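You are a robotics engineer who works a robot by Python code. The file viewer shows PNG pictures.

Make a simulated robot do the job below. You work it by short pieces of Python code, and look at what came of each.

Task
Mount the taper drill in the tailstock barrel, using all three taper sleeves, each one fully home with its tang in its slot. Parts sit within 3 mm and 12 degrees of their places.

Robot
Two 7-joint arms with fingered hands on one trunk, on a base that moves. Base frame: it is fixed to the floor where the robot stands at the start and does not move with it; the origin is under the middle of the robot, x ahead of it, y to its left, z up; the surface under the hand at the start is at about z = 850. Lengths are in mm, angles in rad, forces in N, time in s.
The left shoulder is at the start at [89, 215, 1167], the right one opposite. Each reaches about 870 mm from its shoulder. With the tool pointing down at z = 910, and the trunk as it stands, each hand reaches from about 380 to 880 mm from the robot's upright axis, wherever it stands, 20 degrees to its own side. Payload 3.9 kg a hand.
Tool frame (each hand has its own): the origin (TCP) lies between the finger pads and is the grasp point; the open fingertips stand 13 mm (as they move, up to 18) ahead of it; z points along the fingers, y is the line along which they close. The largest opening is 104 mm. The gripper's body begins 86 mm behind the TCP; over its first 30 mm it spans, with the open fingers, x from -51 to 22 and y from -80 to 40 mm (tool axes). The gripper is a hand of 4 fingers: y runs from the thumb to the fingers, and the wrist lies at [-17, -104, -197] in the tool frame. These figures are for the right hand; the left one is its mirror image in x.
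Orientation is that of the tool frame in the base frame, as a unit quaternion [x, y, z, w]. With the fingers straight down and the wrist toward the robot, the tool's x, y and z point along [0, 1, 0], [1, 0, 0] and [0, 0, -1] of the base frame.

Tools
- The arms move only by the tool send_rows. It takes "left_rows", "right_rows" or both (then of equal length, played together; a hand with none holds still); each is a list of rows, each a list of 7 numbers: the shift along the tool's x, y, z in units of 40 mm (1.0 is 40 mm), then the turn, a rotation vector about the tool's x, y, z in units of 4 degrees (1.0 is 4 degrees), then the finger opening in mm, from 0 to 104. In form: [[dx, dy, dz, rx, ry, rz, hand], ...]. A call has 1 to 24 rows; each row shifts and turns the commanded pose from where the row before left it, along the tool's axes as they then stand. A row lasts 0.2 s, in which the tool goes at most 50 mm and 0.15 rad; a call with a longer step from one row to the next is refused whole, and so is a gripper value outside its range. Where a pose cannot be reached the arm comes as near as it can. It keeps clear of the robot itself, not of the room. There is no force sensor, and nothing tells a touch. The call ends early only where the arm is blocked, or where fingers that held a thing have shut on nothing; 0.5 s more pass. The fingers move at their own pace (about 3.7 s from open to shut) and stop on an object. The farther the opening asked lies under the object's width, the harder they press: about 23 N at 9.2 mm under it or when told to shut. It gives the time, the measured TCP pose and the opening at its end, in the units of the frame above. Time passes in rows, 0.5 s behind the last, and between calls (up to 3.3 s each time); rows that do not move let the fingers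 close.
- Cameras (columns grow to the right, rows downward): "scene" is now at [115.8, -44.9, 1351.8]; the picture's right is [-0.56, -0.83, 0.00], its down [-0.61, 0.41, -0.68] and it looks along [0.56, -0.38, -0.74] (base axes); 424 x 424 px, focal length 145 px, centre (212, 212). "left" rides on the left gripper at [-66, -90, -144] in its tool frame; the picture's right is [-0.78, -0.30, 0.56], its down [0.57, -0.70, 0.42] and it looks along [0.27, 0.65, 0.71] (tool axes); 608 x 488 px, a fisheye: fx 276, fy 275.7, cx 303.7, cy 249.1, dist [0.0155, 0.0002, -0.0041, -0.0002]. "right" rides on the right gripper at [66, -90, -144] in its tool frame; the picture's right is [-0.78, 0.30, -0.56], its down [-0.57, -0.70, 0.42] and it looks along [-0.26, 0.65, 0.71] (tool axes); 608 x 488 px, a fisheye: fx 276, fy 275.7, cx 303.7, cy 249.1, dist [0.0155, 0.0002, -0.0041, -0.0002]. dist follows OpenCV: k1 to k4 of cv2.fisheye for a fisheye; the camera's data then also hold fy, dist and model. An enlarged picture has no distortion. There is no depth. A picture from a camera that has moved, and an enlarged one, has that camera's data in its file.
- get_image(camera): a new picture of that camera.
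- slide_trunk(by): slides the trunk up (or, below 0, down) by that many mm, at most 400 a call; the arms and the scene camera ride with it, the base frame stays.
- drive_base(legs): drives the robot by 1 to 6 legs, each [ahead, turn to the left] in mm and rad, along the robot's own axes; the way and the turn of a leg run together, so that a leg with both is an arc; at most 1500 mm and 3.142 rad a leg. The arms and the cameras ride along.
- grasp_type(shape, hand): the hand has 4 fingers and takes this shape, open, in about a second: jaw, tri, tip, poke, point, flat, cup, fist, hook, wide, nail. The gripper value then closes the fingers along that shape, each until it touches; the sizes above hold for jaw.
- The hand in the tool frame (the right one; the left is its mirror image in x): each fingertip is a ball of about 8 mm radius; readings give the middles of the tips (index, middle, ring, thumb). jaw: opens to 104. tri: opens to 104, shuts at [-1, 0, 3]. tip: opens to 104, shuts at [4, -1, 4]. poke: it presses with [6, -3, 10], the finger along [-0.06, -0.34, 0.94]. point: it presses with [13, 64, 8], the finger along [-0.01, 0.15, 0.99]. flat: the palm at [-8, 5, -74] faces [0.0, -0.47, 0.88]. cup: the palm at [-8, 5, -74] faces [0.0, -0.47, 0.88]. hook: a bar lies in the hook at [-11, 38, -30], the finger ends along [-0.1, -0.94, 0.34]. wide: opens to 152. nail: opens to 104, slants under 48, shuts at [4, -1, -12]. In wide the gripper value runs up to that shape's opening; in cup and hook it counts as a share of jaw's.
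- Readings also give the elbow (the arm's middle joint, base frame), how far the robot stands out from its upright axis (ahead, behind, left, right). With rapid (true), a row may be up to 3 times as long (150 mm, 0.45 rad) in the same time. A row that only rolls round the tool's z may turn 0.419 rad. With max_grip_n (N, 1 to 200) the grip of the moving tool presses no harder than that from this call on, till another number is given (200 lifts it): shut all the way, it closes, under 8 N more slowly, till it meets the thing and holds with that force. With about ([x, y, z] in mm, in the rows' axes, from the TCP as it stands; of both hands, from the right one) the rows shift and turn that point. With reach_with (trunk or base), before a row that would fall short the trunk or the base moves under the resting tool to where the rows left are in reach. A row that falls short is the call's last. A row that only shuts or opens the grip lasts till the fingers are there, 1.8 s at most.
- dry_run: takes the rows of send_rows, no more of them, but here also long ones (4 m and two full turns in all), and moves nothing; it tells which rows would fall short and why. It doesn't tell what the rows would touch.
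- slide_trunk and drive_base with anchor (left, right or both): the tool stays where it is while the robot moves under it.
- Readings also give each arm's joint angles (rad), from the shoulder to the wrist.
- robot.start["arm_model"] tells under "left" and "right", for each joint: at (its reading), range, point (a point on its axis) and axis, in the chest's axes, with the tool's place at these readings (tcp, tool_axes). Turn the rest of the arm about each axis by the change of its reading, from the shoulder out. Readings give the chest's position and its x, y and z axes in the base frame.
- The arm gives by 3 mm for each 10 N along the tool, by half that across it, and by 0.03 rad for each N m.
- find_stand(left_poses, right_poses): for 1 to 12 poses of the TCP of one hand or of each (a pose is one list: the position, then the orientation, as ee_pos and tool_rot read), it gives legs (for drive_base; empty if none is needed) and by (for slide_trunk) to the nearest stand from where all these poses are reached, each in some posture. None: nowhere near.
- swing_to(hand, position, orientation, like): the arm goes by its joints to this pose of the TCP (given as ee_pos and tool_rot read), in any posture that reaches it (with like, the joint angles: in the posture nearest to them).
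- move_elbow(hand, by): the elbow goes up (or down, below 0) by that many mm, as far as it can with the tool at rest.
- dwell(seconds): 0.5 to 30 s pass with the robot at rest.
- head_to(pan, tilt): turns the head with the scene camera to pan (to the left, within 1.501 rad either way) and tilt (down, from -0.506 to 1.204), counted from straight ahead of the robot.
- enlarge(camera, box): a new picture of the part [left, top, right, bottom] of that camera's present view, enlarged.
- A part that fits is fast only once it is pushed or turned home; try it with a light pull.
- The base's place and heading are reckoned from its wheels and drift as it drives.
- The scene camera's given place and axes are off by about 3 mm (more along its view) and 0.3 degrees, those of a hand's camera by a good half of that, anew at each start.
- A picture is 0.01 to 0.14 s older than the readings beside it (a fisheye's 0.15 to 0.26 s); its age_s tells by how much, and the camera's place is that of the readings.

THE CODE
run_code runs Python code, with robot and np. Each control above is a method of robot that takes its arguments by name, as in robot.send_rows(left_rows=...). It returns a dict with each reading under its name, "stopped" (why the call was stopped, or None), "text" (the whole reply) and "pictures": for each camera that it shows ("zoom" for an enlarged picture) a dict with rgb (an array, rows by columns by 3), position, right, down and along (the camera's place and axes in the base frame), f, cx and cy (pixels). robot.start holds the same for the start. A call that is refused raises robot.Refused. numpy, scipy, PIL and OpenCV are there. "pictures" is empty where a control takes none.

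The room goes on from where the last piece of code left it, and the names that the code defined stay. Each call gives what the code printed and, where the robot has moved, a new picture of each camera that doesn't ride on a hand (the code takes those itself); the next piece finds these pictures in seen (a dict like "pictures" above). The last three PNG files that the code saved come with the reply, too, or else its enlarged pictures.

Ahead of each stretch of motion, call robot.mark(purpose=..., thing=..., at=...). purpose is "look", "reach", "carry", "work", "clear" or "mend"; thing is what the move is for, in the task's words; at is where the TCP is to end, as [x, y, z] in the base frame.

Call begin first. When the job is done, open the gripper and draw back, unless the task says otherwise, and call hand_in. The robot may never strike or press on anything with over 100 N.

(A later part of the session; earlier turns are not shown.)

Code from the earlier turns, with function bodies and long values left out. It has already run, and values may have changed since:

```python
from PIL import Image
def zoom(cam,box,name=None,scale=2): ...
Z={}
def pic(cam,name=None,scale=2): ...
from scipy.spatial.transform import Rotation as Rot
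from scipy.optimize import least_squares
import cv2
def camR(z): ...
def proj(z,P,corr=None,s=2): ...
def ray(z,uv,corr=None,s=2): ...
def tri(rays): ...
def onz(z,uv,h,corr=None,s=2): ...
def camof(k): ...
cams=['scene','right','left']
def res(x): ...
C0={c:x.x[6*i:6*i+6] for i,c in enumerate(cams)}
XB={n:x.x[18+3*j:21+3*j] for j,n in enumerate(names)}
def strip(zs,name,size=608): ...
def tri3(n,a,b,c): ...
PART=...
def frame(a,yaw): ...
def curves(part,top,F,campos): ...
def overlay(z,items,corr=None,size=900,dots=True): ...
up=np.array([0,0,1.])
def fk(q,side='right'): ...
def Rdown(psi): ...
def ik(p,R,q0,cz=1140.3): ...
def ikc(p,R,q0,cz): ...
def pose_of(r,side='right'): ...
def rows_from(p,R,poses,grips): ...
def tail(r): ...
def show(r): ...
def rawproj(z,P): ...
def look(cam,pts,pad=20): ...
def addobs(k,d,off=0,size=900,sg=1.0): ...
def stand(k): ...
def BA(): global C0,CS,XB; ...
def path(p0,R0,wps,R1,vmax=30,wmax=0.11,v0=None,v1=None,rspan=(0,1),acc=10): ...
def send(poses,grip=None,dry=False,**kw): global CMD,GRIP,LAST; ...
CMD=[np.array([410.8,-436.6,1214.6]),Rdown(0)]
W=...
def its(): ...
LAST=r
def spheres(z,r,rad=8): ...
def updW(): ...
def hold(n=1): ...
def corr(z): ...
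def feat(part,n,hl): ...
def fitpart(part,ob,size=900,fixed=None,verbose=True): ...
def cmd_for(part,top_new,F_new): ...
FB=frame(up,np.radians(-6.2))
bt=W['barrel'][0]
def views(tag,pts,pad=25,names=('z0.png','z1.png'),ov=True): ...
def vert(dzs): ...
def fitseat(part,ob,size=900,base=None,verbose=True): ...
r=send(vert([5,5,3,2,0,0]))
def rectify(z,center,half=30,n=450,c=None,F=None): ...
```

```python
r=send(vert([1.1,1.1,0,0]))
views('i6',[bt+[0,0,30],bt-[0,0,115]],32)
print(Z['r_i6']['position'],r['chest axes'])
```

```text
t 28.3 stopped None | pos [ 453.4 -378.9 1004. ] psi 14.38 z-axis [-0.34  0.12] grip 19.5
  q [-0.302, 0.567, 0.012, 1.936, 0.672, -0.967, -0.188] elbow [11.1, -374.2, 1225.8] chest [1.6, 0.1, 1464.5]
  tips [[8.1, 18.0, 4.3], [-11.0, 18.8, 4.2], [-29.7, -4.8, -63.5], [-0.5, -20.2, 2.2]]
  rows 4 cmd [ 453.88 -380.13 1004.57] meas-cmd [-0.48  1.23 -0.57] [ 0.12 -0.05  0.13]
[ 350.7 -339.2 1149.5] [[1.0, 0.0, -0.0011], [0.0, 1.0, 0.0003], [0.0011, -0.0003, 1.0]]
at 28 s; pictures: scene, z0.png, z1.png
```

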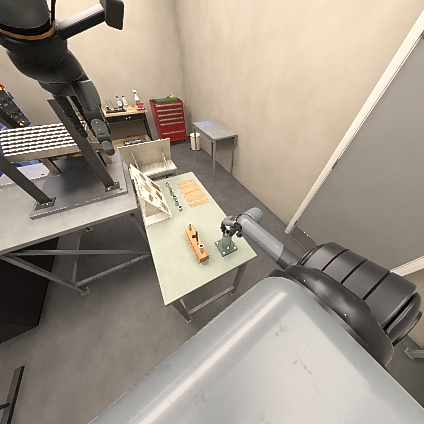

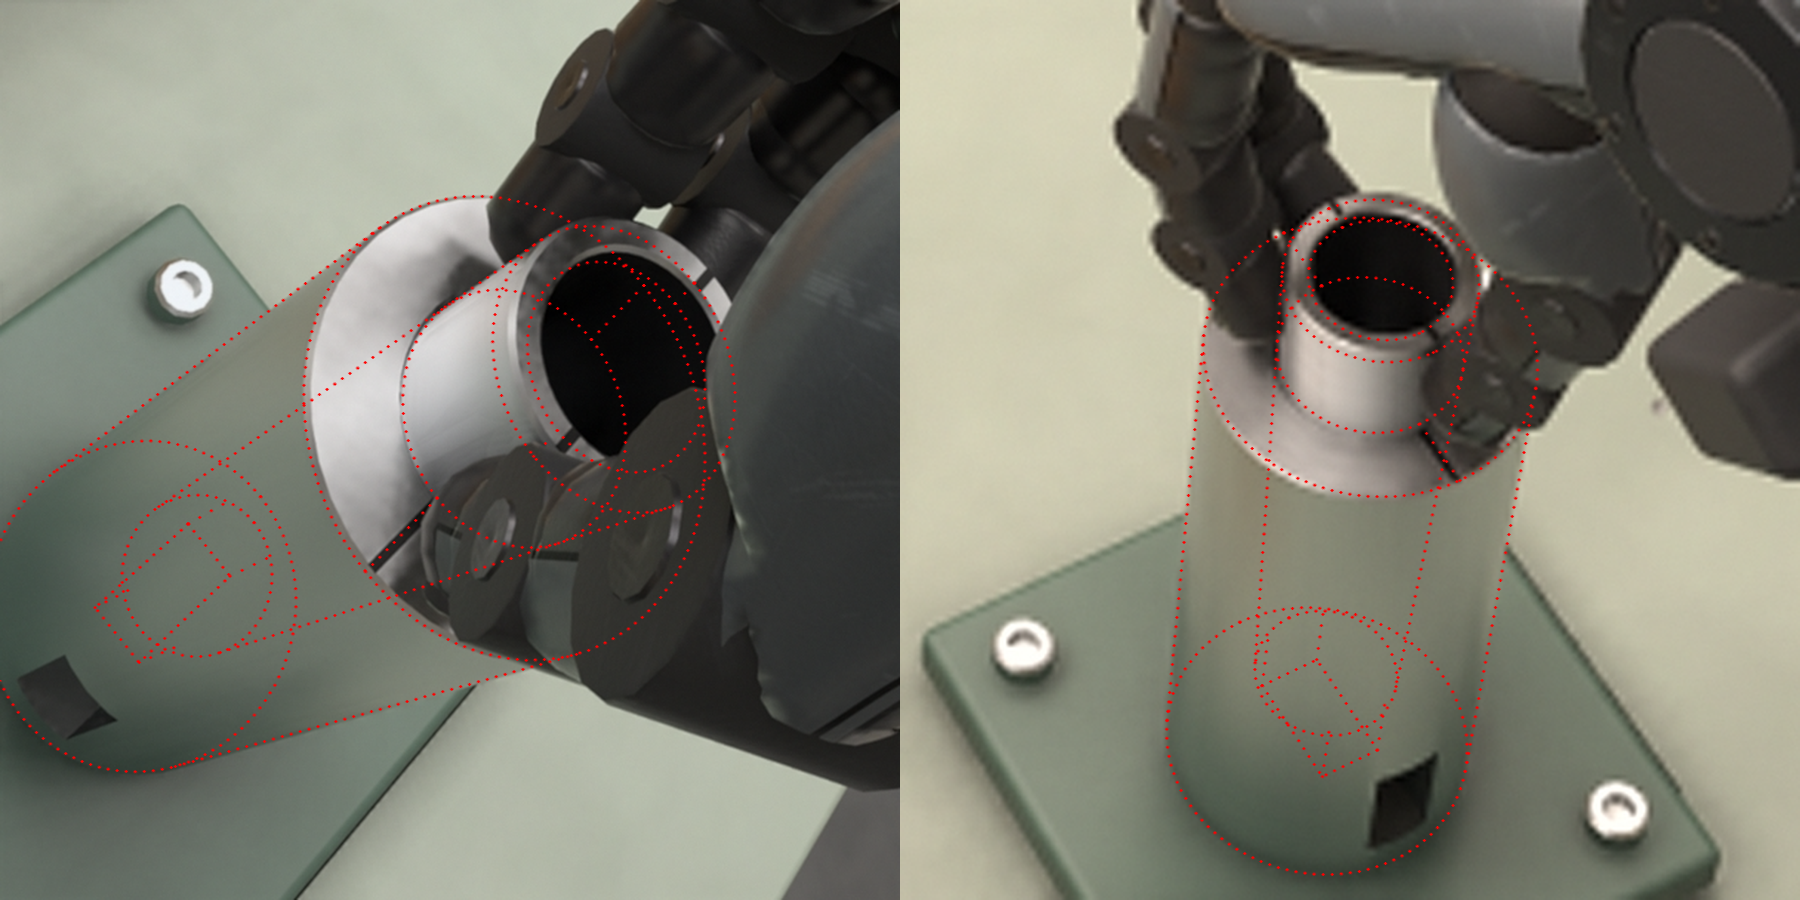

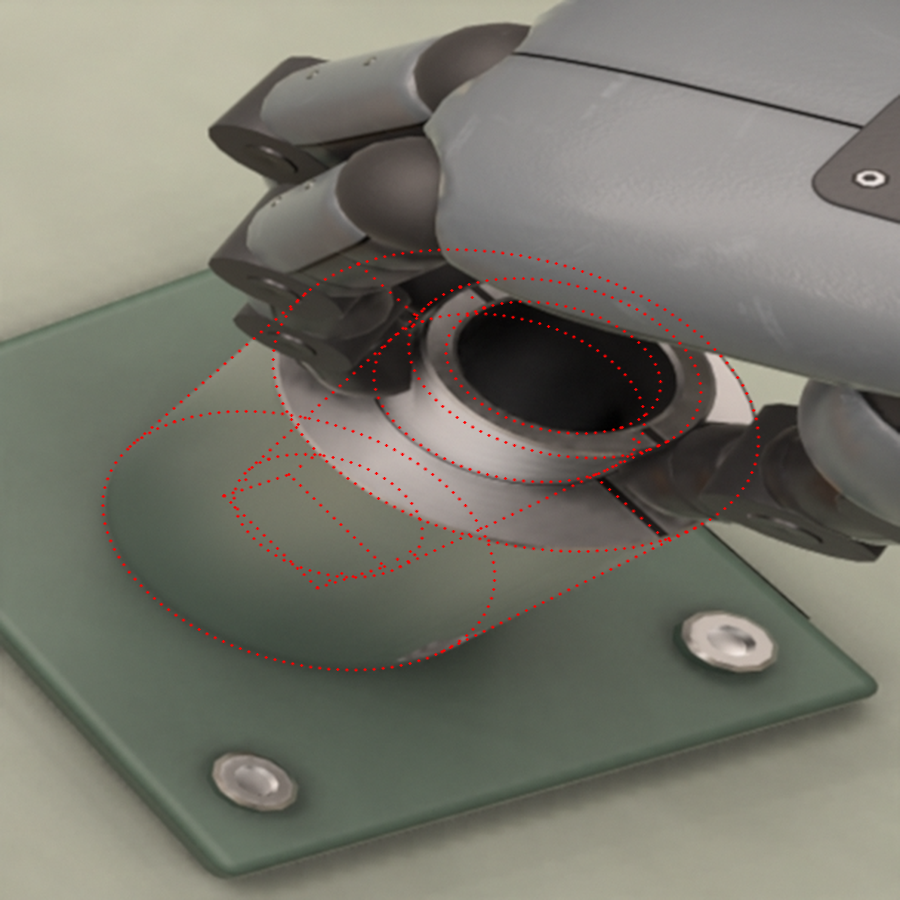

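```python
def oncyl(z,uv,c,rad,s):
    p,d=ray(z,uv,corr(z),s); q=p[:2]-c[:2]; a=d[:2]@d[:2]; b=q@d[:2]; t=(-b-np.sqrt(b*b-a*(q@q-rad*rad)))/a
    return FB.T@(p+t*d-c)
for uv in ((12,680),(60,657),(61,740),(110,721)): print(oncyl(Z['r_i5'],uv,bt,28,900/608))
for uv in ((1369,848),(1378,786),(1438,752),(1428,818)): print(oncyl(Z['s_i5'],(uv[0]-900,uv[1]),bt,28,900/424))
Image.fromarray(np.concatenate([np.concatenate([rectify(Z[c+k],bt,21,480) for k in ('i1','i2','i4','i5')],1) for c in ('r_','l_')],0)).save('z0.png')
Z['r_w']=look('right',[bt+[-26,3,-110]],16); Z['s_w']=look('scene',[bt+[-26,3,-110]],20)
strip([np.clip(255*(Z[k]['rgb']/255.)**0.6,0,255).astype(np.uint8) for k in ('r_w','s_w')],'z1.png',700)
```

```text
[ -27.27    6.35 -117.61]
[-27.29   6.26 -93.23]
[ -27.31   -6.19 -117.38]
[-27.33  -6.07 -93.75]
[ -27.26    6.39 -117.09]
[-27.23   6.54 -94.73]
[-27.4   -5.75 -92.55]
[ -27.31   -6.18 -116.63]
at 28 s; pictures: z0.png, z1.png
```

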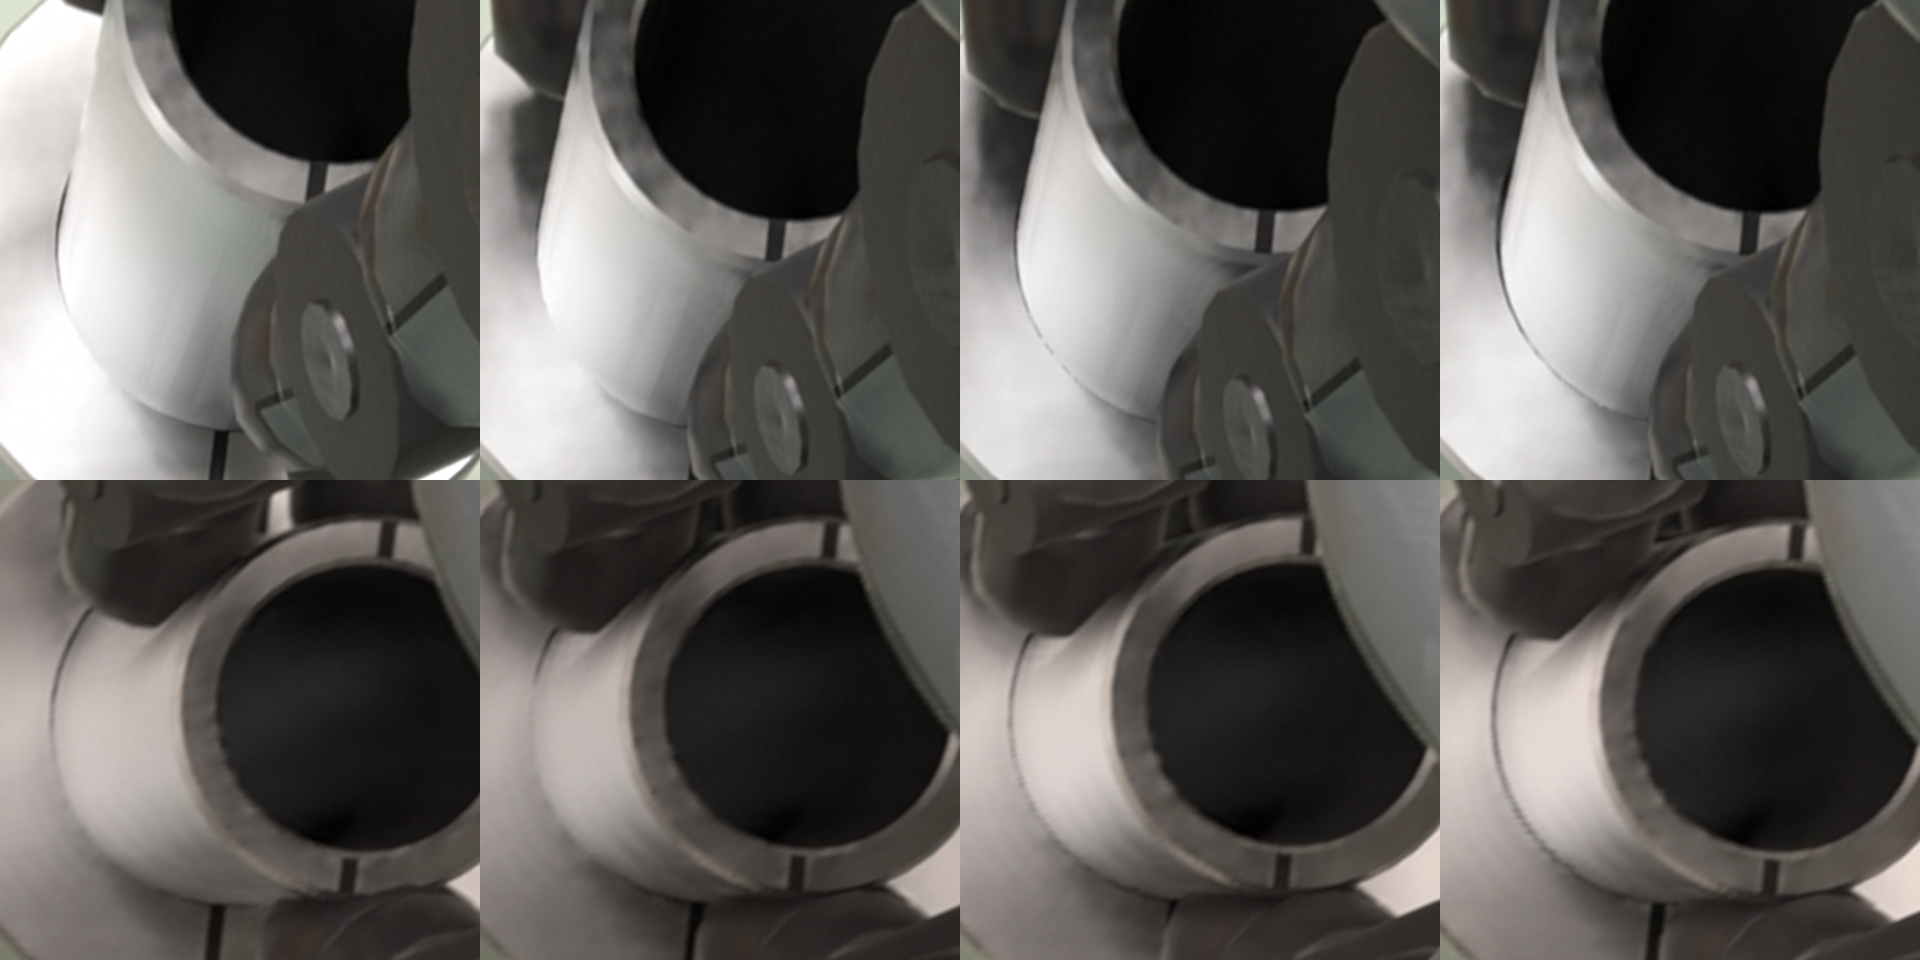

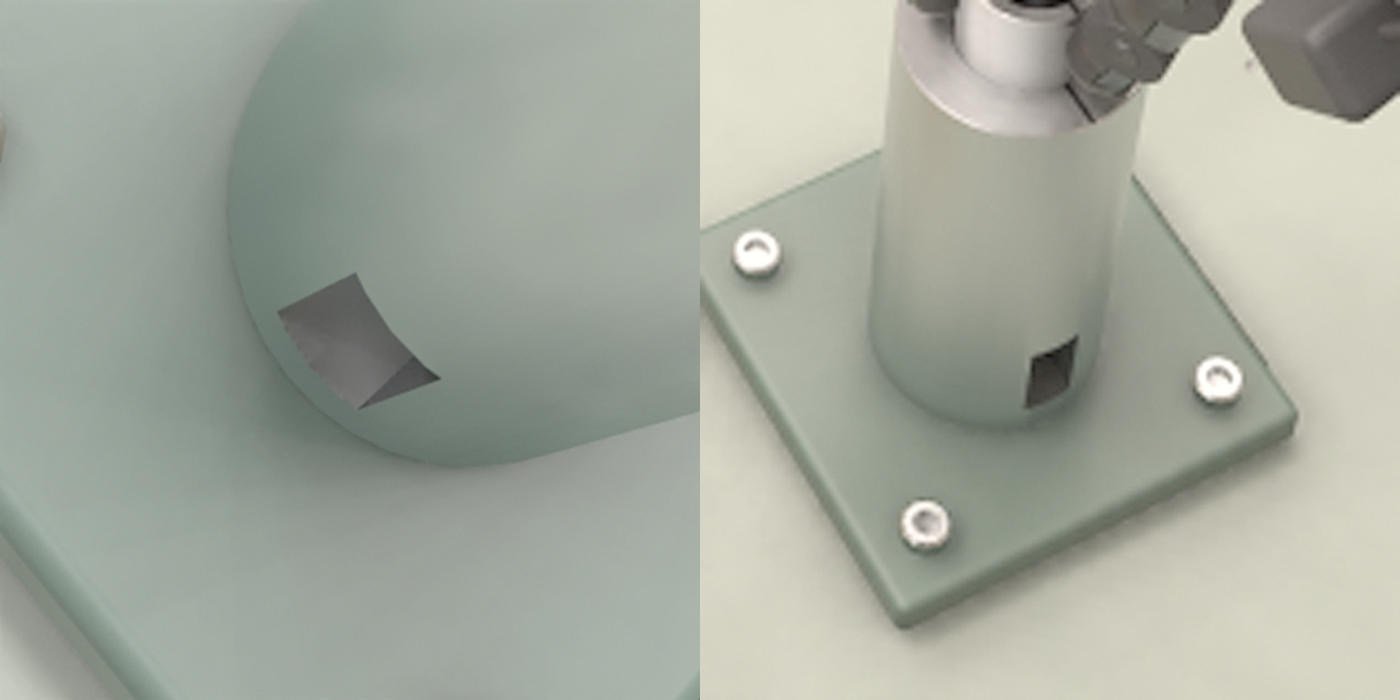

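```python
offs=[z['tool'][1].T@(z['position']-z['tool'][0]) for k,z in Z.items() if z.get('cam')=='right' and k in ('r_a1','r_g1','r_h1','r_i1','r_i2','r_i3','r_i4','r_i5','r_i6')]
CAMOFF=np.mean(offs,0); print(CAMOFF,np.std(offs,0))
def toolpos(z):
    R=z['tool'][1]; c=corr(z)
    Rn=camR(z)@Rot.from_rotvec(C0['right'][3:]).as_matrix(); pn=z['position']+camR(z)@C0['right'][:3]
    Rt=camR(z)@Rot.from_rotvec(c[3:]).as_matrix(); pt=z['position']+camR(z)@c[:3]
    return pt+Rt@Rn.T@(z['position']-R@CAMOFF-pn)
tp=toolpos(Z['r_h1']); print('tool at hover',tp,'big top in tool',Z['r_h1']['tool'][1].T@(np.array([456.98,-384.5,1139.31])-tp))
robot.mark(purpose='work',thing='large taper sleeve',at=[454,-380,1000])
r=send(vert([-5,-6,-5,-3,0,0,0,0,0,7,7]))
robot.mark(purpose='clear',thing='large taper sleeve',at=[454,-380,1040])
r=send(hold(1),46)
Rm=Rdown(-58); tgt=W['mid'][0]-Rm@np.array([-2.3,0.3,0])+[0,0,32]
pp=path(*CMD,[(454.5,-379,1036),(468,-310,1052),(tgt[0]-2,tgt[1]-8,1025),tgt],Rm,vmax=26,acc=7,wmax=0.14,rspan=(0.1,0.9))
send(pp+[(tgt-[0,0,37],Rm),(tgt+[0,0,30],Rm),(np.array([456,-383,1135.]),Rdown(24))],44,dry=True)
```

```text
[  65.19  -90.7  -143.84] [0.73 0.44 1.31]
tool at hover [ 455.59 -382.46 1133.35] big top in tool [-2.34  0.8  -5.96]
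t 30.9 stopped None | pos [ 453.6 -379.4 1001.7] psi 14.38 z-axis [-0.25  0.05] grip 20.9
  q [-0.3, 0.565, 0.007, 1.927, 0.668, -0.956, -0.188] elbow [11.1, -377.5, 1226.2] chest [1.6, -0.1, 1464.2]
  tips [[7.6, 17.7, 3.8], [-11.0, 18.8, 4.2], [-29.7, -4.8, -63.5], [-0.5, -20.2, 2.2]]
  rows 11 cmd [ 453.88 -380.13  999.57] meas-cmd [-0.28  0.73  2.13] [ 0.05 -0.14  0.13]
t 32.8 stopped None | pos [ 453.7 -379.3 1000.4] psi 14.22 z-axis [-0.48 -0.06] grip 46.5
  q [-0.298, 0.565, 0.003, 1.922, 0.668, -0.956, -0.192] elbow [10.7, -377.3, 1226.0] chest [-0.1, -1.1, 1464.7]
  tips [[10.2, 31.4, 3.8], [-11.1, 31.5, 3.5], [-30.7, -6.8, -54.1], [0.0, -32.6, 2.8]]
  rows 1 cmd [ 453.88 -380.13  999.57] meas-cmd [-0.18  0.83  0.83] [-0.06  0.09 -0.03]
18 rows; every row is in reach
right fingertips at the last pose, as now bent (base frame): [[480.0, -361.0, 1132.0], [488.0, -380.0, 1132.0], [461.0, -413.0, 1190.0], [426.0, -396.0, 1133.0]]
at 33 s; pictures: scene
```

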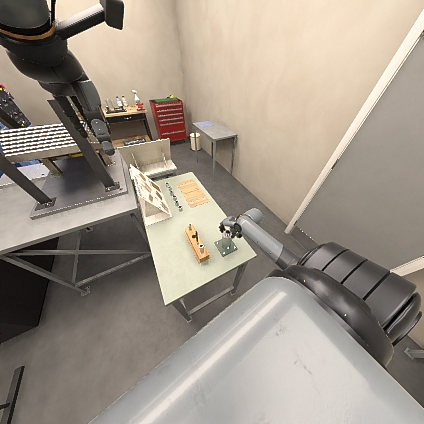

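```python
DR=np.array([547.0,-232.6])
def clear_drill(pp):
    box=np.array([[x,y,z] for x in (-45,0,24) for y in (-50,0,30,58) for z in (12,-30,-60)],float)
    m=1e9
    for p,R in pp:
        Q=p+box@R.T; d=np.hypot(np.linalg.norm(Q[:,:2]-DR,axis=1),np.maximum(0,Q[:,2]-1027)); m=min(m,d.min())
    return m
print('drill clearance',clear_drill(pp+[(tgt-[0,0,37],Rm)]))
robot.mark(purpose='reach',thing='middle taper sleeve',at=[float(tgt[0]),float(tgt[1]),964])
r=send(pp+[pp[-1]],42)
Z['r_a2']=look('right',[W['mid'][0],W['mid'][0]-[0,0,70],CMD[0],XB['blk_nl']],22)
Z['s_a2']=look('scene',[W['mid'][0],CMD[0]],40)
Z['l_b2']=look('left',[bt+[0,0,30],bt-[0,0,115]],32)
Z['s_b2']=look('scene',[bt+[0,0,30],bt-[0,0,115]],32)
strip([overlay(Z[k],its()+spheres(Z[k],LAST),corr(Z[k])) for k in ('r_a2','s_a2')],'z0.png',900)
strip([overlay(Z[k],[],corr(Z[k])) for k in ('l_b2','s_b2')],'z1.png',900)
```

```text
drill clearance 24.51891503606086
t 36.5 stopped None | pos [ 485.3 -222.4 1001. ] psi -57.84 z-axis [0. 0.] grip 42.0
  q [-0.003, 0.213, -0.52, 1.714, -0.463, -1.581, 1.531] elbow [92.4, -266.1, 1178.1] chest [-0.1, -1.1, 1465.0]
  tips [[9.3, 27.2, 4.3], [-10.8, 28.5, 4.0], [-30.7, -6.8, -54.1], [0.5, -29.4, 3.3]]
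  rows 16 cmd [ 486.43 -223.03 1001.04] meas-cmd [-1.13  0.63 -0.04] [-0.   -0.    0.16]
at 36 s; pictures: scene, z0.png, z1.png
```

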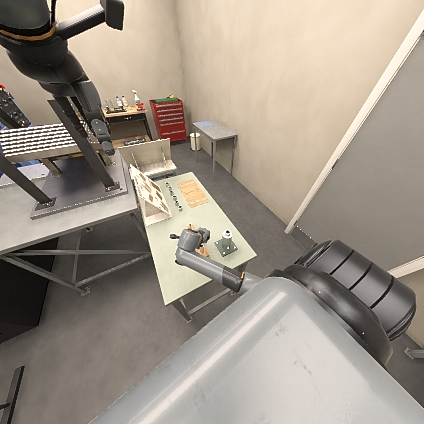

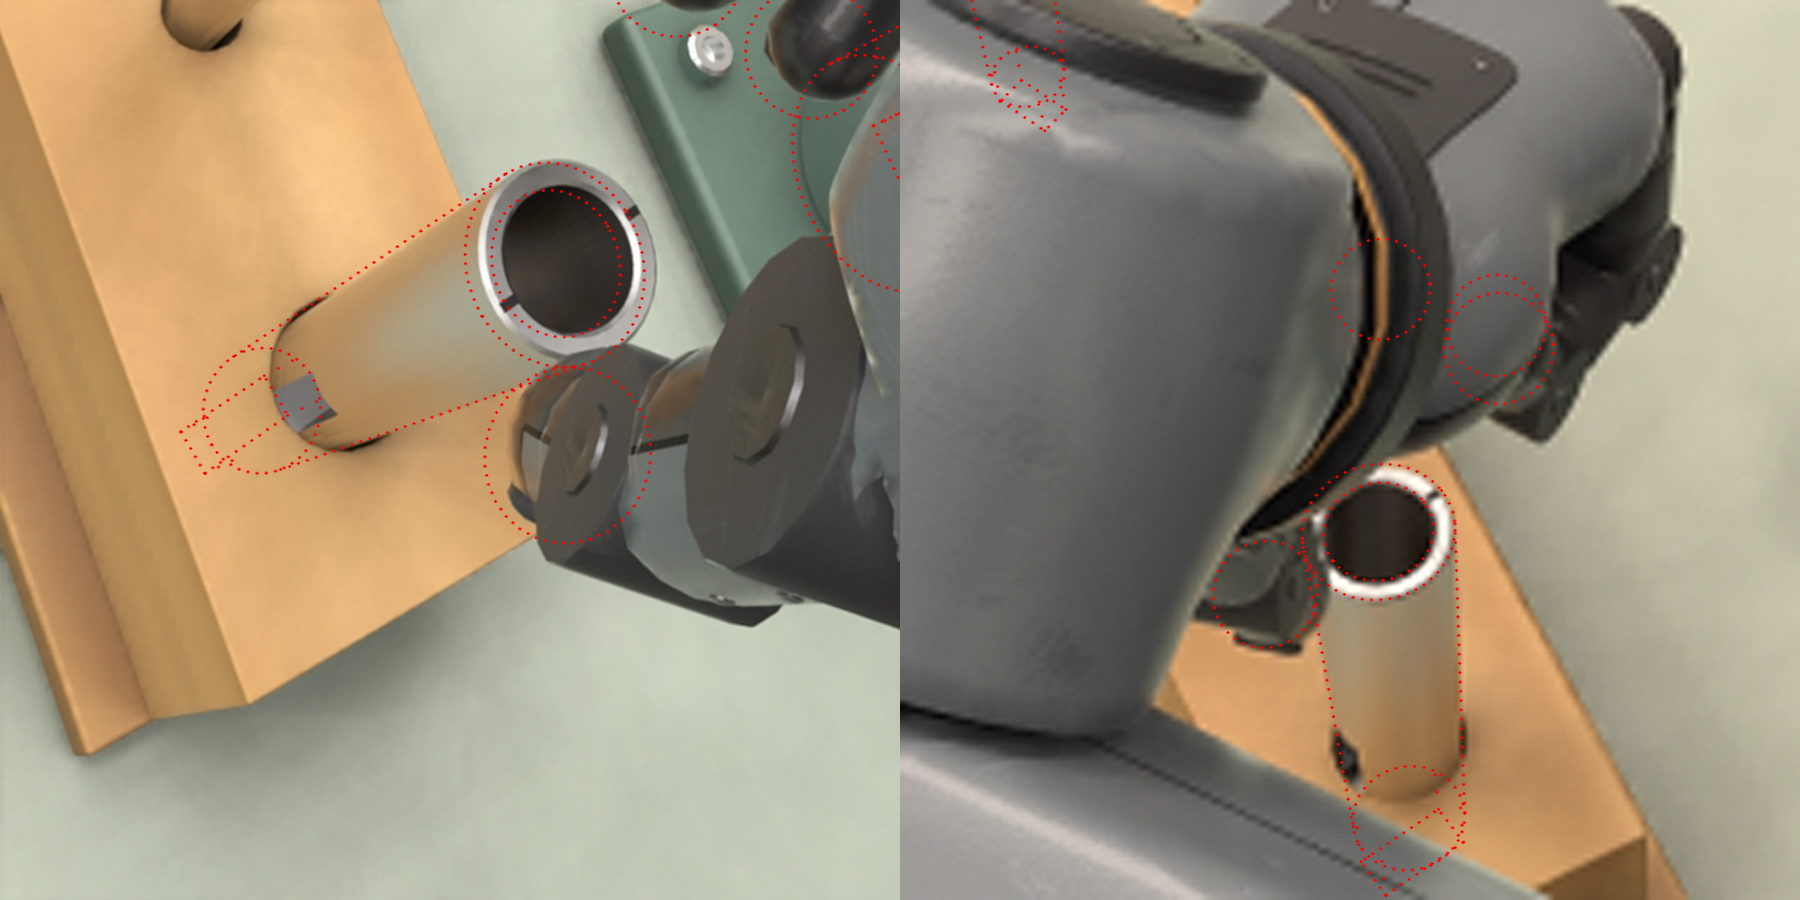

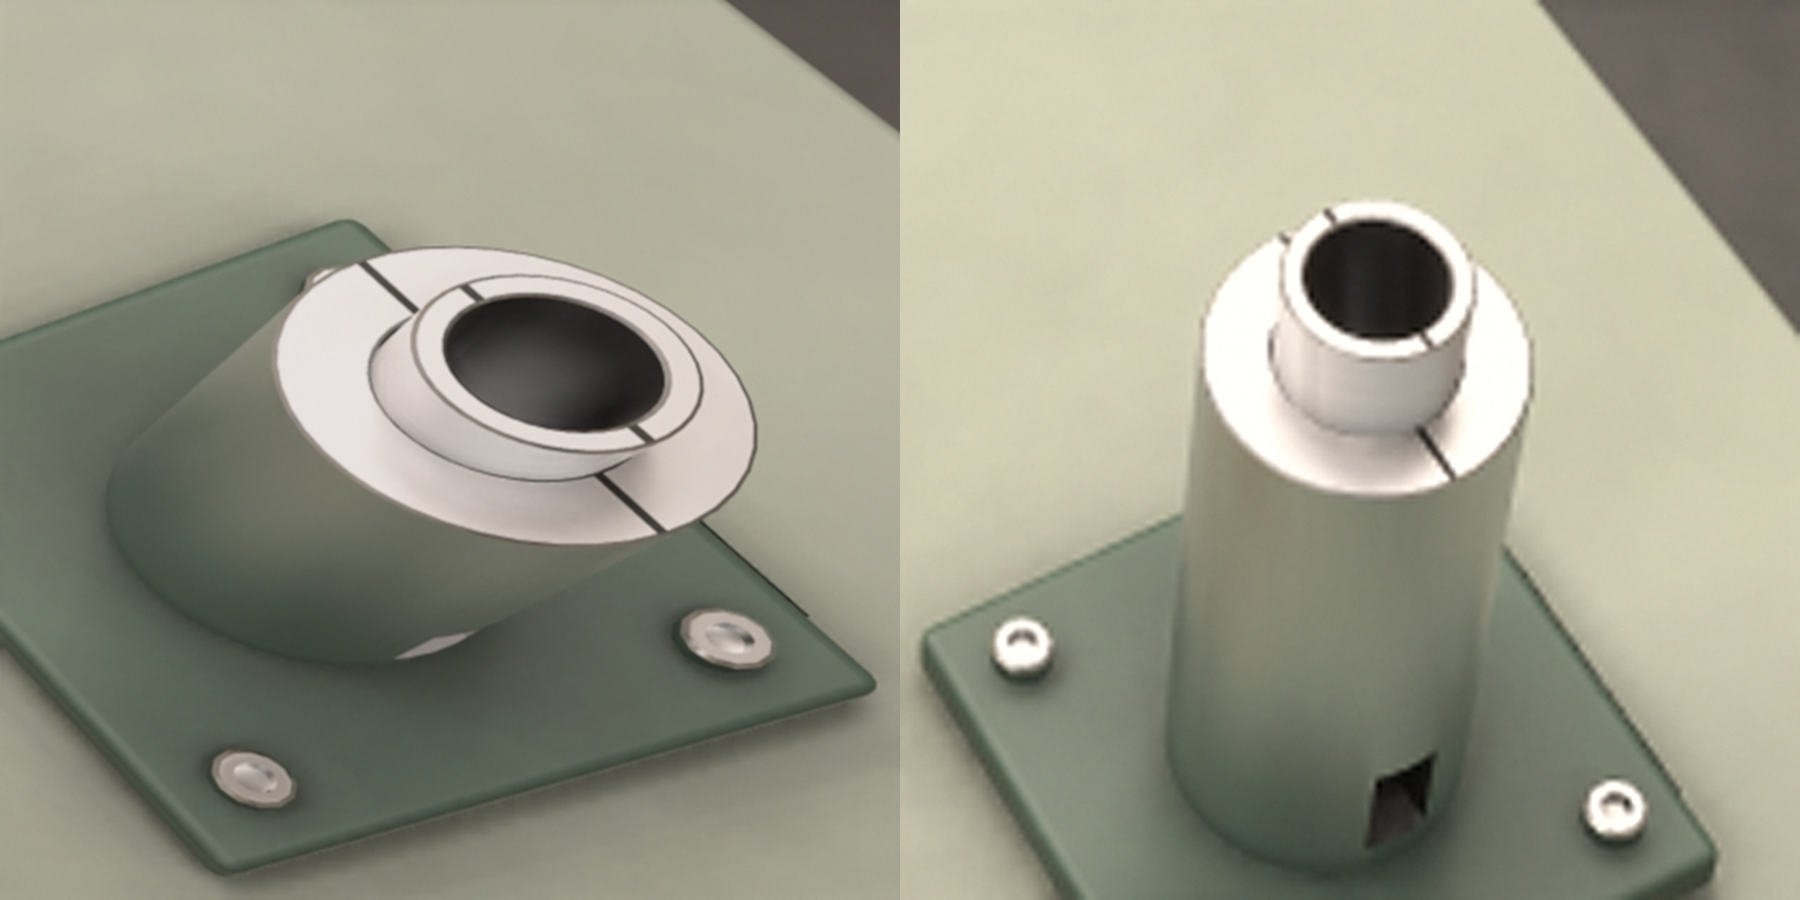

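```python
W['big']=fitseat('big',{'l_b2':(0,dict(mf=(472,293),mn=(641,433),bar_no=(662,531),bar_ni=(600,475),bar_fo=(362,262),bar_fi=(416,311),boltB=(254,778),boltC=(728,638))),
 's_b2':(900,dict(mf=(1330,215),mn=(1429,341),bar_no=(1455,478),bar_ni=(1419,429),bar_fo=(1280,234),boltA=(1023,647),boltC=(1614,810)))})
def fitcam(k,d,off=0,size=900,pts=None):
    z=Z[k]; s=size/z['rgb'].shape[1]; P=dict(XB); P.update(pts or {})
    def res(c): return np.concatenate([c/np.array([1,1,1,.002,.002,.002])]+[(proj(z,P[n],C0[z['cam']]+c,s)+[off,0]-uv)/1.2 for n,uv in d.items()])
    f=least_squares(res,np.zeros(6),x_scale='jac'); z['corr']=C0[z['cam']]+f.x; print('cam fit',f.x[:3],np.degrees(f.x[3:]),'res',f.fun[6:]*1.2)
fitcam('r_a2',dict(mid_l=(510,303),mid_r=(632,212),blk_nl=(249,702),boltA=(711,49)))
tp=toolpos(Z['r_a2']); print('tool',tp,'tool-cmd',tp-CMD[0],'mid in tool',CMD[1].T@(W['mid'][0]-tp))
```

```text
big offset [-0.15 -0.06 22.36] yaw -4.44 sd 0.32 0.38 rms px 1.17
   l_b2 [ 414.96 -102.45 1700.54]
   s_b2 [ 114.53  -46.42 1677.44]
cam fit [-1.94  0.4  -0.92] [-0.04  0.07 -0.04] res [-3.65  0.55  2.26 -0.75  1.04  0.07  0.59  0.28]
tool [ 487.19 -222.85 1000.16] tool-cmd [ 0.75  0.18 -0.88] mid in tool [-3.03  0.05 31.12]
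at 36 s; pictures: none, as the robot has not moved
```

```python
off=tp-CMD[0]
g=W['mid'][0]-Rm@np.array([-2.5,0.3,-4.8])-off
robot.mark(purpose='reach',thing='middle taper sleeve',at=[float(v) for v in g])
pp=path(*CMD,[g],Rm,vmax=14,acc=6)
r=send(pp+[pp[-1]],[38]*len(pp)+[0])
Z['r_g2']=look('right',[W['mid'][0],W['mid'][0]-[0,0,70],CMD[0],XB['blk_nl']],22)
strip([overlay(Z[k],its(),corr(Z[k])) for k in ('r_g2',)],'z2.png',900)
if 8<r['right_grip_width']<26 and not r['stopped']:
    R1=Rdown(-58+82.3-1.0); seat=W['big'][0]
    tgt=seat-R1@np.array([-2.4,0.5,108+11])-[1.2,-0.4,0.5]
    robot.mark(purpose='carry',thing='middle taper sleeve',at=[float(tgt[0]),float(tgt[1]),1023])
    p1=g+[0,0,52]
    pp=path(*CMD,[p1],Rm,vmax=16,acc=5,v1=16)+path(p1,Rm,[g+[0,-2,75],(477,-272,1105),(464,-340,1133),tgt],R1,vmax=24,acc=6,v0=16,wmax=0.14,rspan=(0.05,0.97))
    print(clear_drill(pp))
    r=send(pp+[pp[-1]]*2)
    p,R=pose_of(LAST)
    W['mid']=(p+R@np.array([-2.4,0.5,-4]),frame(up,np.radians(-4.5)))
    Z['r_h2']=look('right',[bt,CMD[0]-[0,0,-5]],26)
    Z['r_h2b']=look('right',[bt,seat+[0,0,25]],28)
    Z['s_h2']=look('scene',[bt,CMD[0]],28)
    Z['l_h2']=look('left',[bt,CMD[0]],28)
    strip([overlay(Z[k],[],corr(Z[k])) for k in ('r_h2','s_h2')],'z0.png',900)
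    strip([overlay(Z[k],[],corr(Z[k])) for k in ('r_h2b','l_h2')],'z1.png',900)
```

```text
t 39.6 stopped None | pos [ 484.9 -221.4  966.2] psi -57.84 z-axis [-0.11 -0.03] grip 15.4
  q [-0.005, 0.204, -0.532, 1.609, -0.473, -1.496, 1.587] elbow [93.8, -269.2, 1177.1] chest [0.1, -1.0, 1465.0]
  tips [[8.0, 15.0, 4.1], [-10.8, 13.4, 4.5], [-30.1, -7.3, -59.4], [-0.3, -16.8, 3.7]]
  rows 6 cmd [ 485.85 -223.1   965.12] meas-cmd [-0.95  1.7   1.08] [-0.03  0.11  0.16]
24.863102852040203
t 43.9 stopped None | pos [ 451.9 -380.1 1128.9] psi 23.26 z-axis [0.06 0.1 ] grip 14.1
  q [-0.346, 0.908, 0.148, 2.178, 1.012, -1.08, -0.129] elbow [11.6, -453.4, 1295.8] chest [1.3, -0.7, 1465.1]
  tips [[7.5, 15.6, 3.8], [-10.8, 13.4, 4.5], [-30.5, -3.9, -63.7], [1.1, -16.0, 1.8]]
  rows 21 cmd [ 453.74 -380.48 1127.69] meas-cmd [-1.84  0.38  1.21] [ 0.1  -0.06 -0.04]
at 44 s; pictures: scene, z2.png, z0.png, z1.png
```

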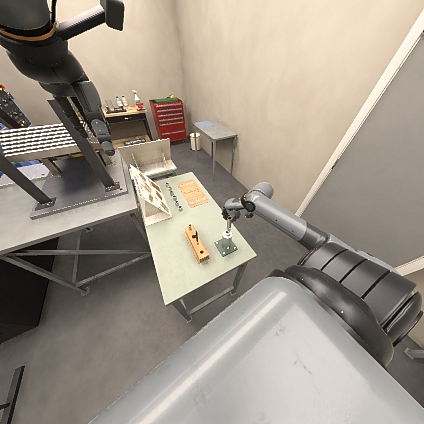

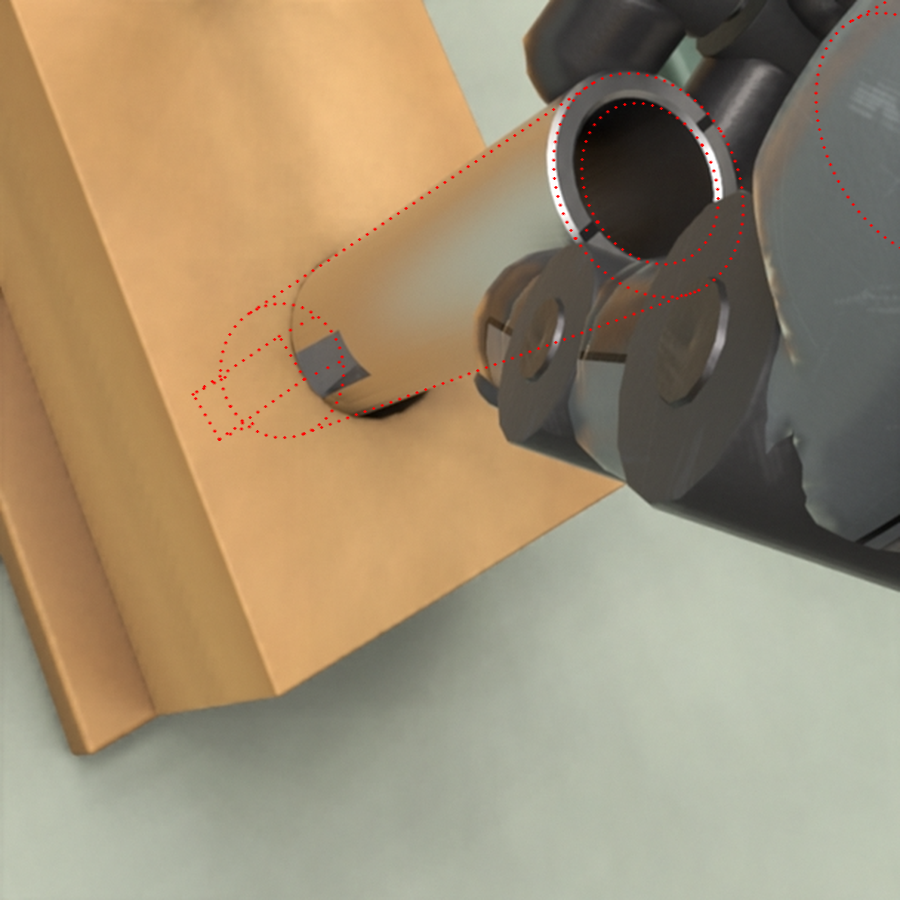

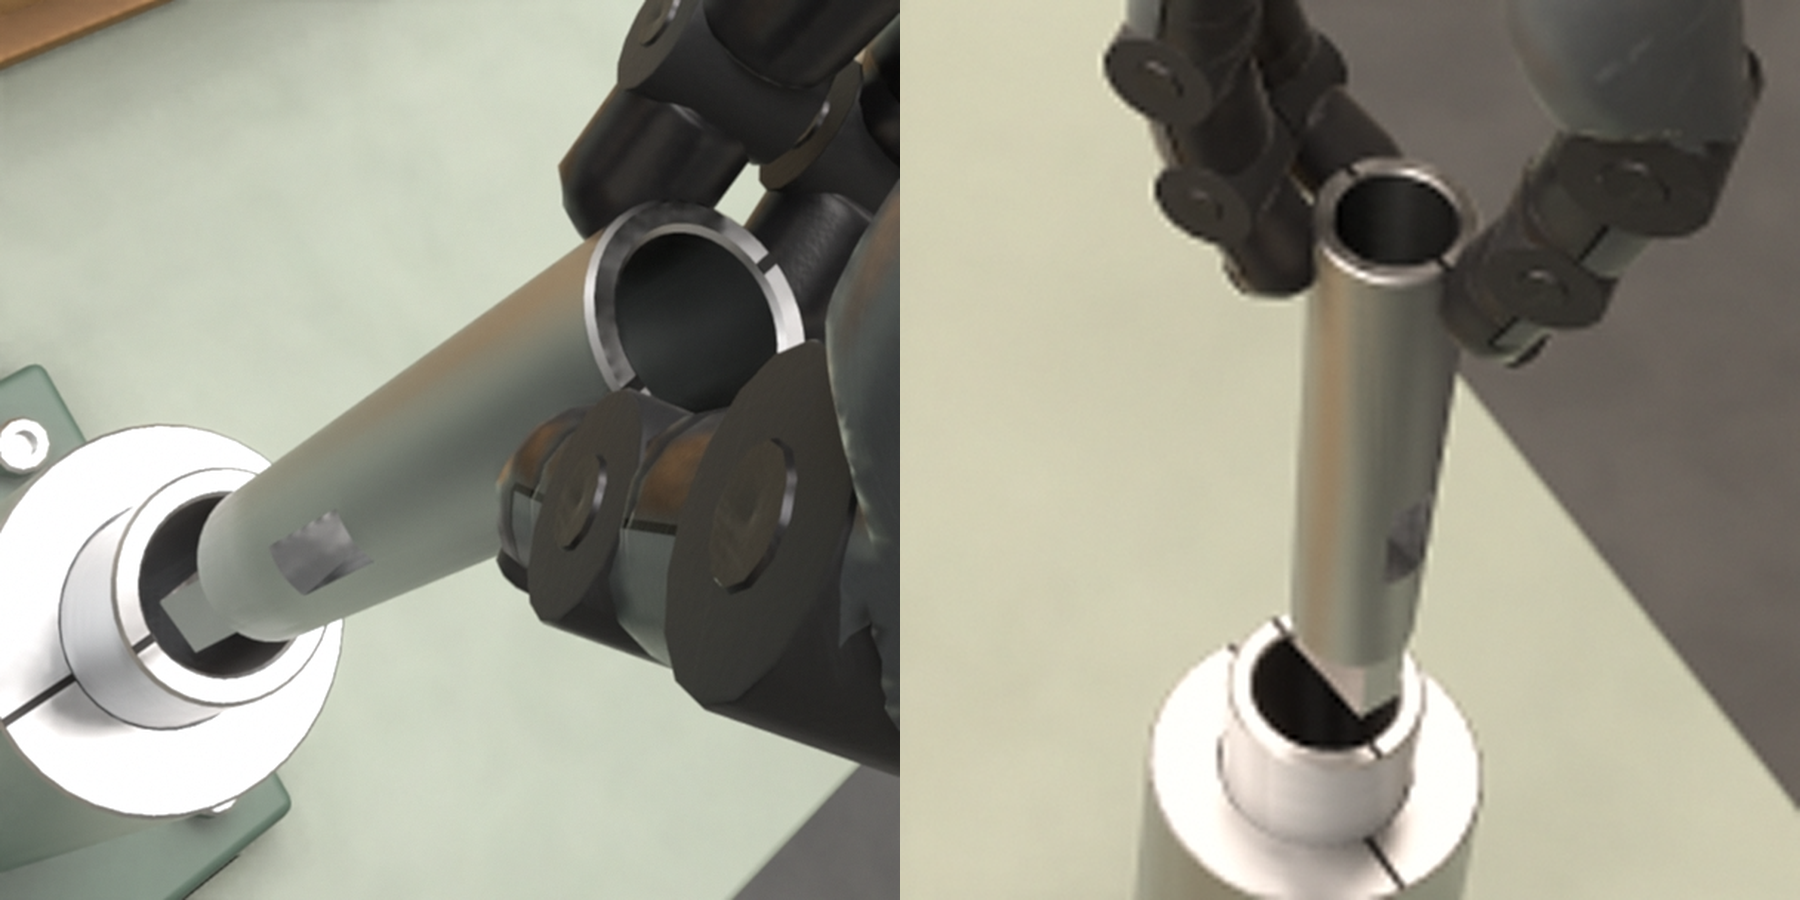

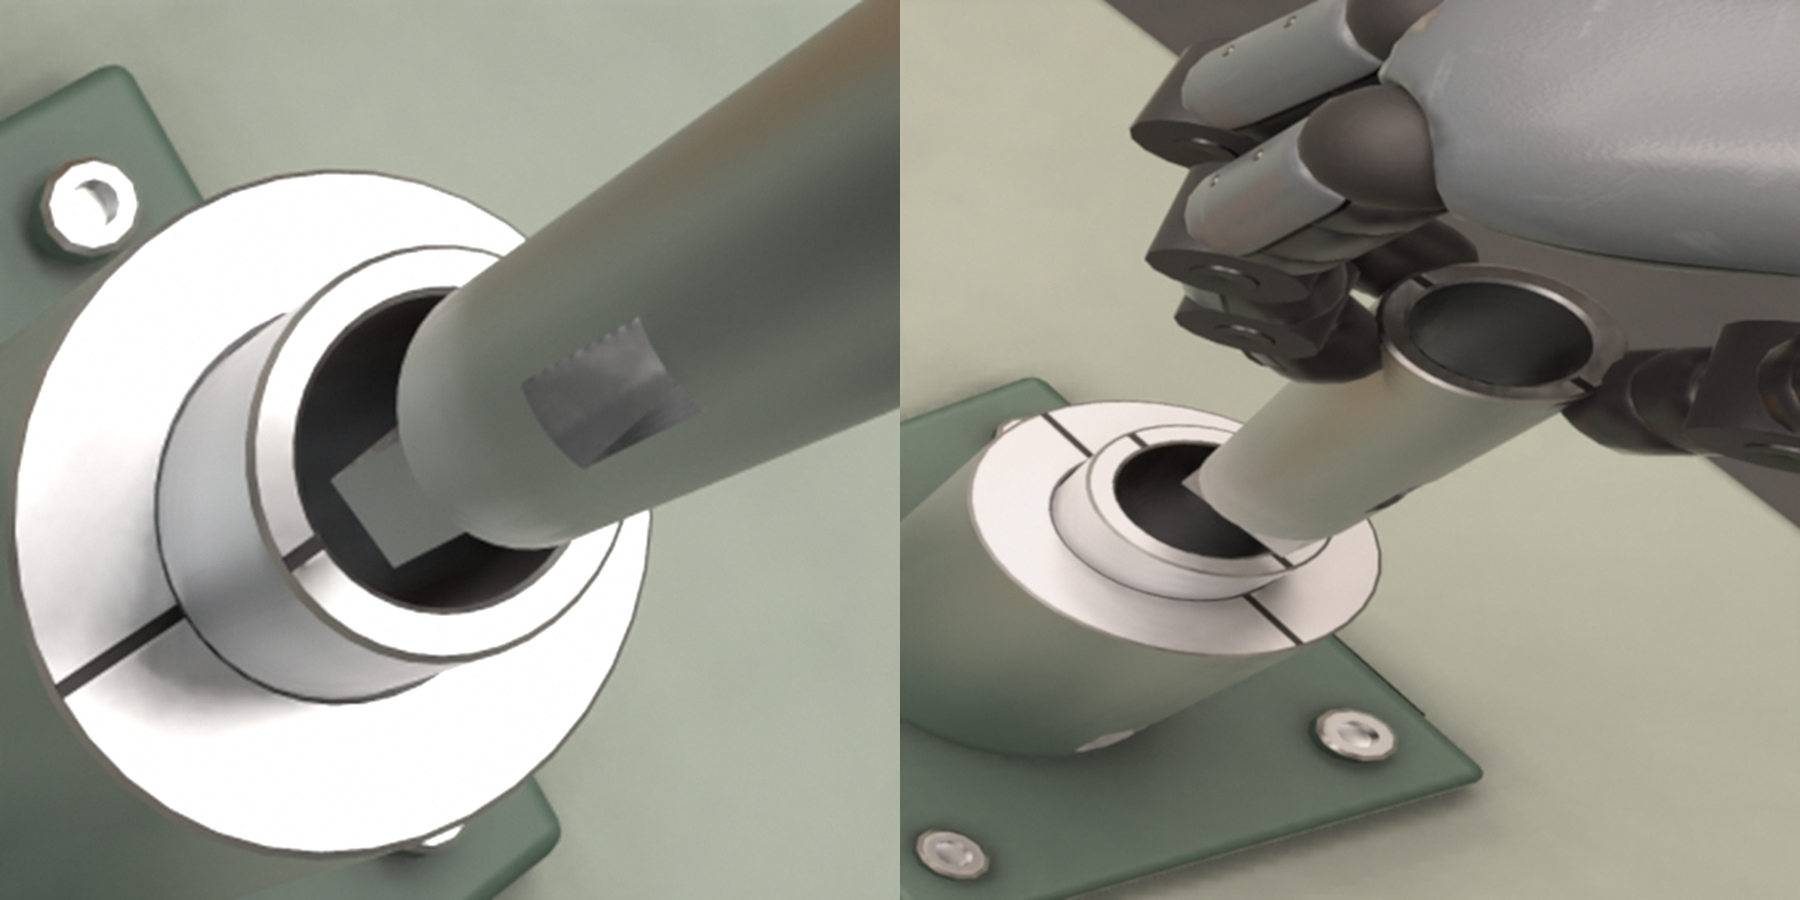

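```python
FIX={}
def setmarks(part,pre):
    t,F=W[part]; FIX[pre+'f']=t+F@feat(part,'mf',0); FIX[pre+'n']=t+F@feat(part,'mn',0)
setmarks('big','B')
def fitpart(part,ob,size=900):
    top0,F0=W[part]; m=PART[part]; hl0=m.get('hl',np.sqrt(m['tr']**2-m['tw']**2/4)); P0=dict(XB); P0.update(FIX)
    def unpack(x): return top0+x[:3],Rot.from_rotvec(x[3:6]).as_matrix()@F0
    def cc(z,x): i=cams.index(z['cam']); return C0[z['cam']]+x[7+6*i:13+6*i]
    def res(x):
        top,F=unpack(x); out=[[x[6]/0.6],x[7:]/np.tile([1,1,1,.002,.002,.002],3)]
        for k,(off,d) in ob.items():
            z=Z[k]; s=size/z['rgb'].shape[1]
            for n,uv in d.items():
                P=P0[n] if n in P0 else top+F@feat(part,n,hl0+x[6])
                out.append((proj(z,P,cc(z,x),s)+[off,0]-uv)/(1.8 if z['cam']=='scene' else 1.2))
        return np.concatenate(out)
    s=least_squares(res,np.zeros(25),x_scale='jac'); top,F=unpack(s.x)
    for k in ob: Z[k]['corr']=cc(Z[k],s.x)
    W[part]=(top,F); sd=np.sqrt(np.diag(np.linalg.inv(s.jac.T@s.jac))); m['hl']=hl0+s.x[6]
    print('resid',np.round(s.fun[25:]*1.2,1),'hl',round(m['hl'],2))
    print('top',top,'bottom',top-F[:,2]*m['L'],'tilt deg',np.degrees(F[:2,2]),'yaw %.2f'%np.degrees(np.arctan2(F[1,0],F[0,0])),'sd',sd[:3],np.degrees(sd[3:6]))
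fitpart('mid',{'r_h2':(0,dict(mf=(767,263),mn=(634,385))),
 'r_h2b':(0,dict(tnl=(331,481),tnr=(394,568),Bn=(303,553),bar_no=(61,691),bar_ni=(181,611),boltA=(92,204))),
 's_h2':(900,dict(mf=(1349,171),mn=(1443,263),tnl=(1362,715),tnr=(1399,695),Bf=(1280,625),Bn=(1377,751),bar_ni=(1368,838),bar_no=(1403,887),bar_fo=(1230,645))),
 'l_h2':(900,dict(mf=(1420,283),mn=(1581,385),tnl=(1281,558),tfl=(1181,483),Bf=(1138,440),bar_fo=(1044,414),bar_fi=(1090,456),bar_no=(1301,644),bar_ni=(1247,595),boltB=(953,853),boltC=(1357,734)))})
print(W['big'][0]); tp=toolpos(Z['r_h2']); print('tool-cmd',tp-CMD[0],'top in tool',CMD[1].T@(W['mid'][0]-tp))
strip([overlay(Z[k],its(),corr(Z[k])) for k in ('r_h2','s_h2')],'z0.png',900)
```

```text
resid [-0.8 -0.9  0.9  0.1  0.8  1.4  0.1  0.5 -0.8 -1.5  0.1 -1.  -0.3  0.2 -0.4  2.3  0.8  0.6 -0.4 -0.  -0.9 -1.2  0.1 -0.4  0.6  0.   0.4 -0.6 -1.3 -2.   0.8
  0.4  1.  -2.5  1.1 -0.9 -0.5  0.4 -0.4  0.6  2.   2.8  0.3 -0.1 -0.4  0.7 -1.1  0.5 -1.8  0.4] hl 8.8
top [ 453.42 -380.73 1132.5 ] bottom [ 451.29 -381.94 1020.53] tilt deg [1.09 0.62] yaw -0.61 sd [0.17 0.18 0.3 ] [0.07 0.08 0.29]
[ 456.34 -382.88 1009.19]
tool-cmd [-3.09  0.59  1.51] top in tool [-1.86  2.22 -3.3 ]
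at 44 s; pictures: z0.png
```

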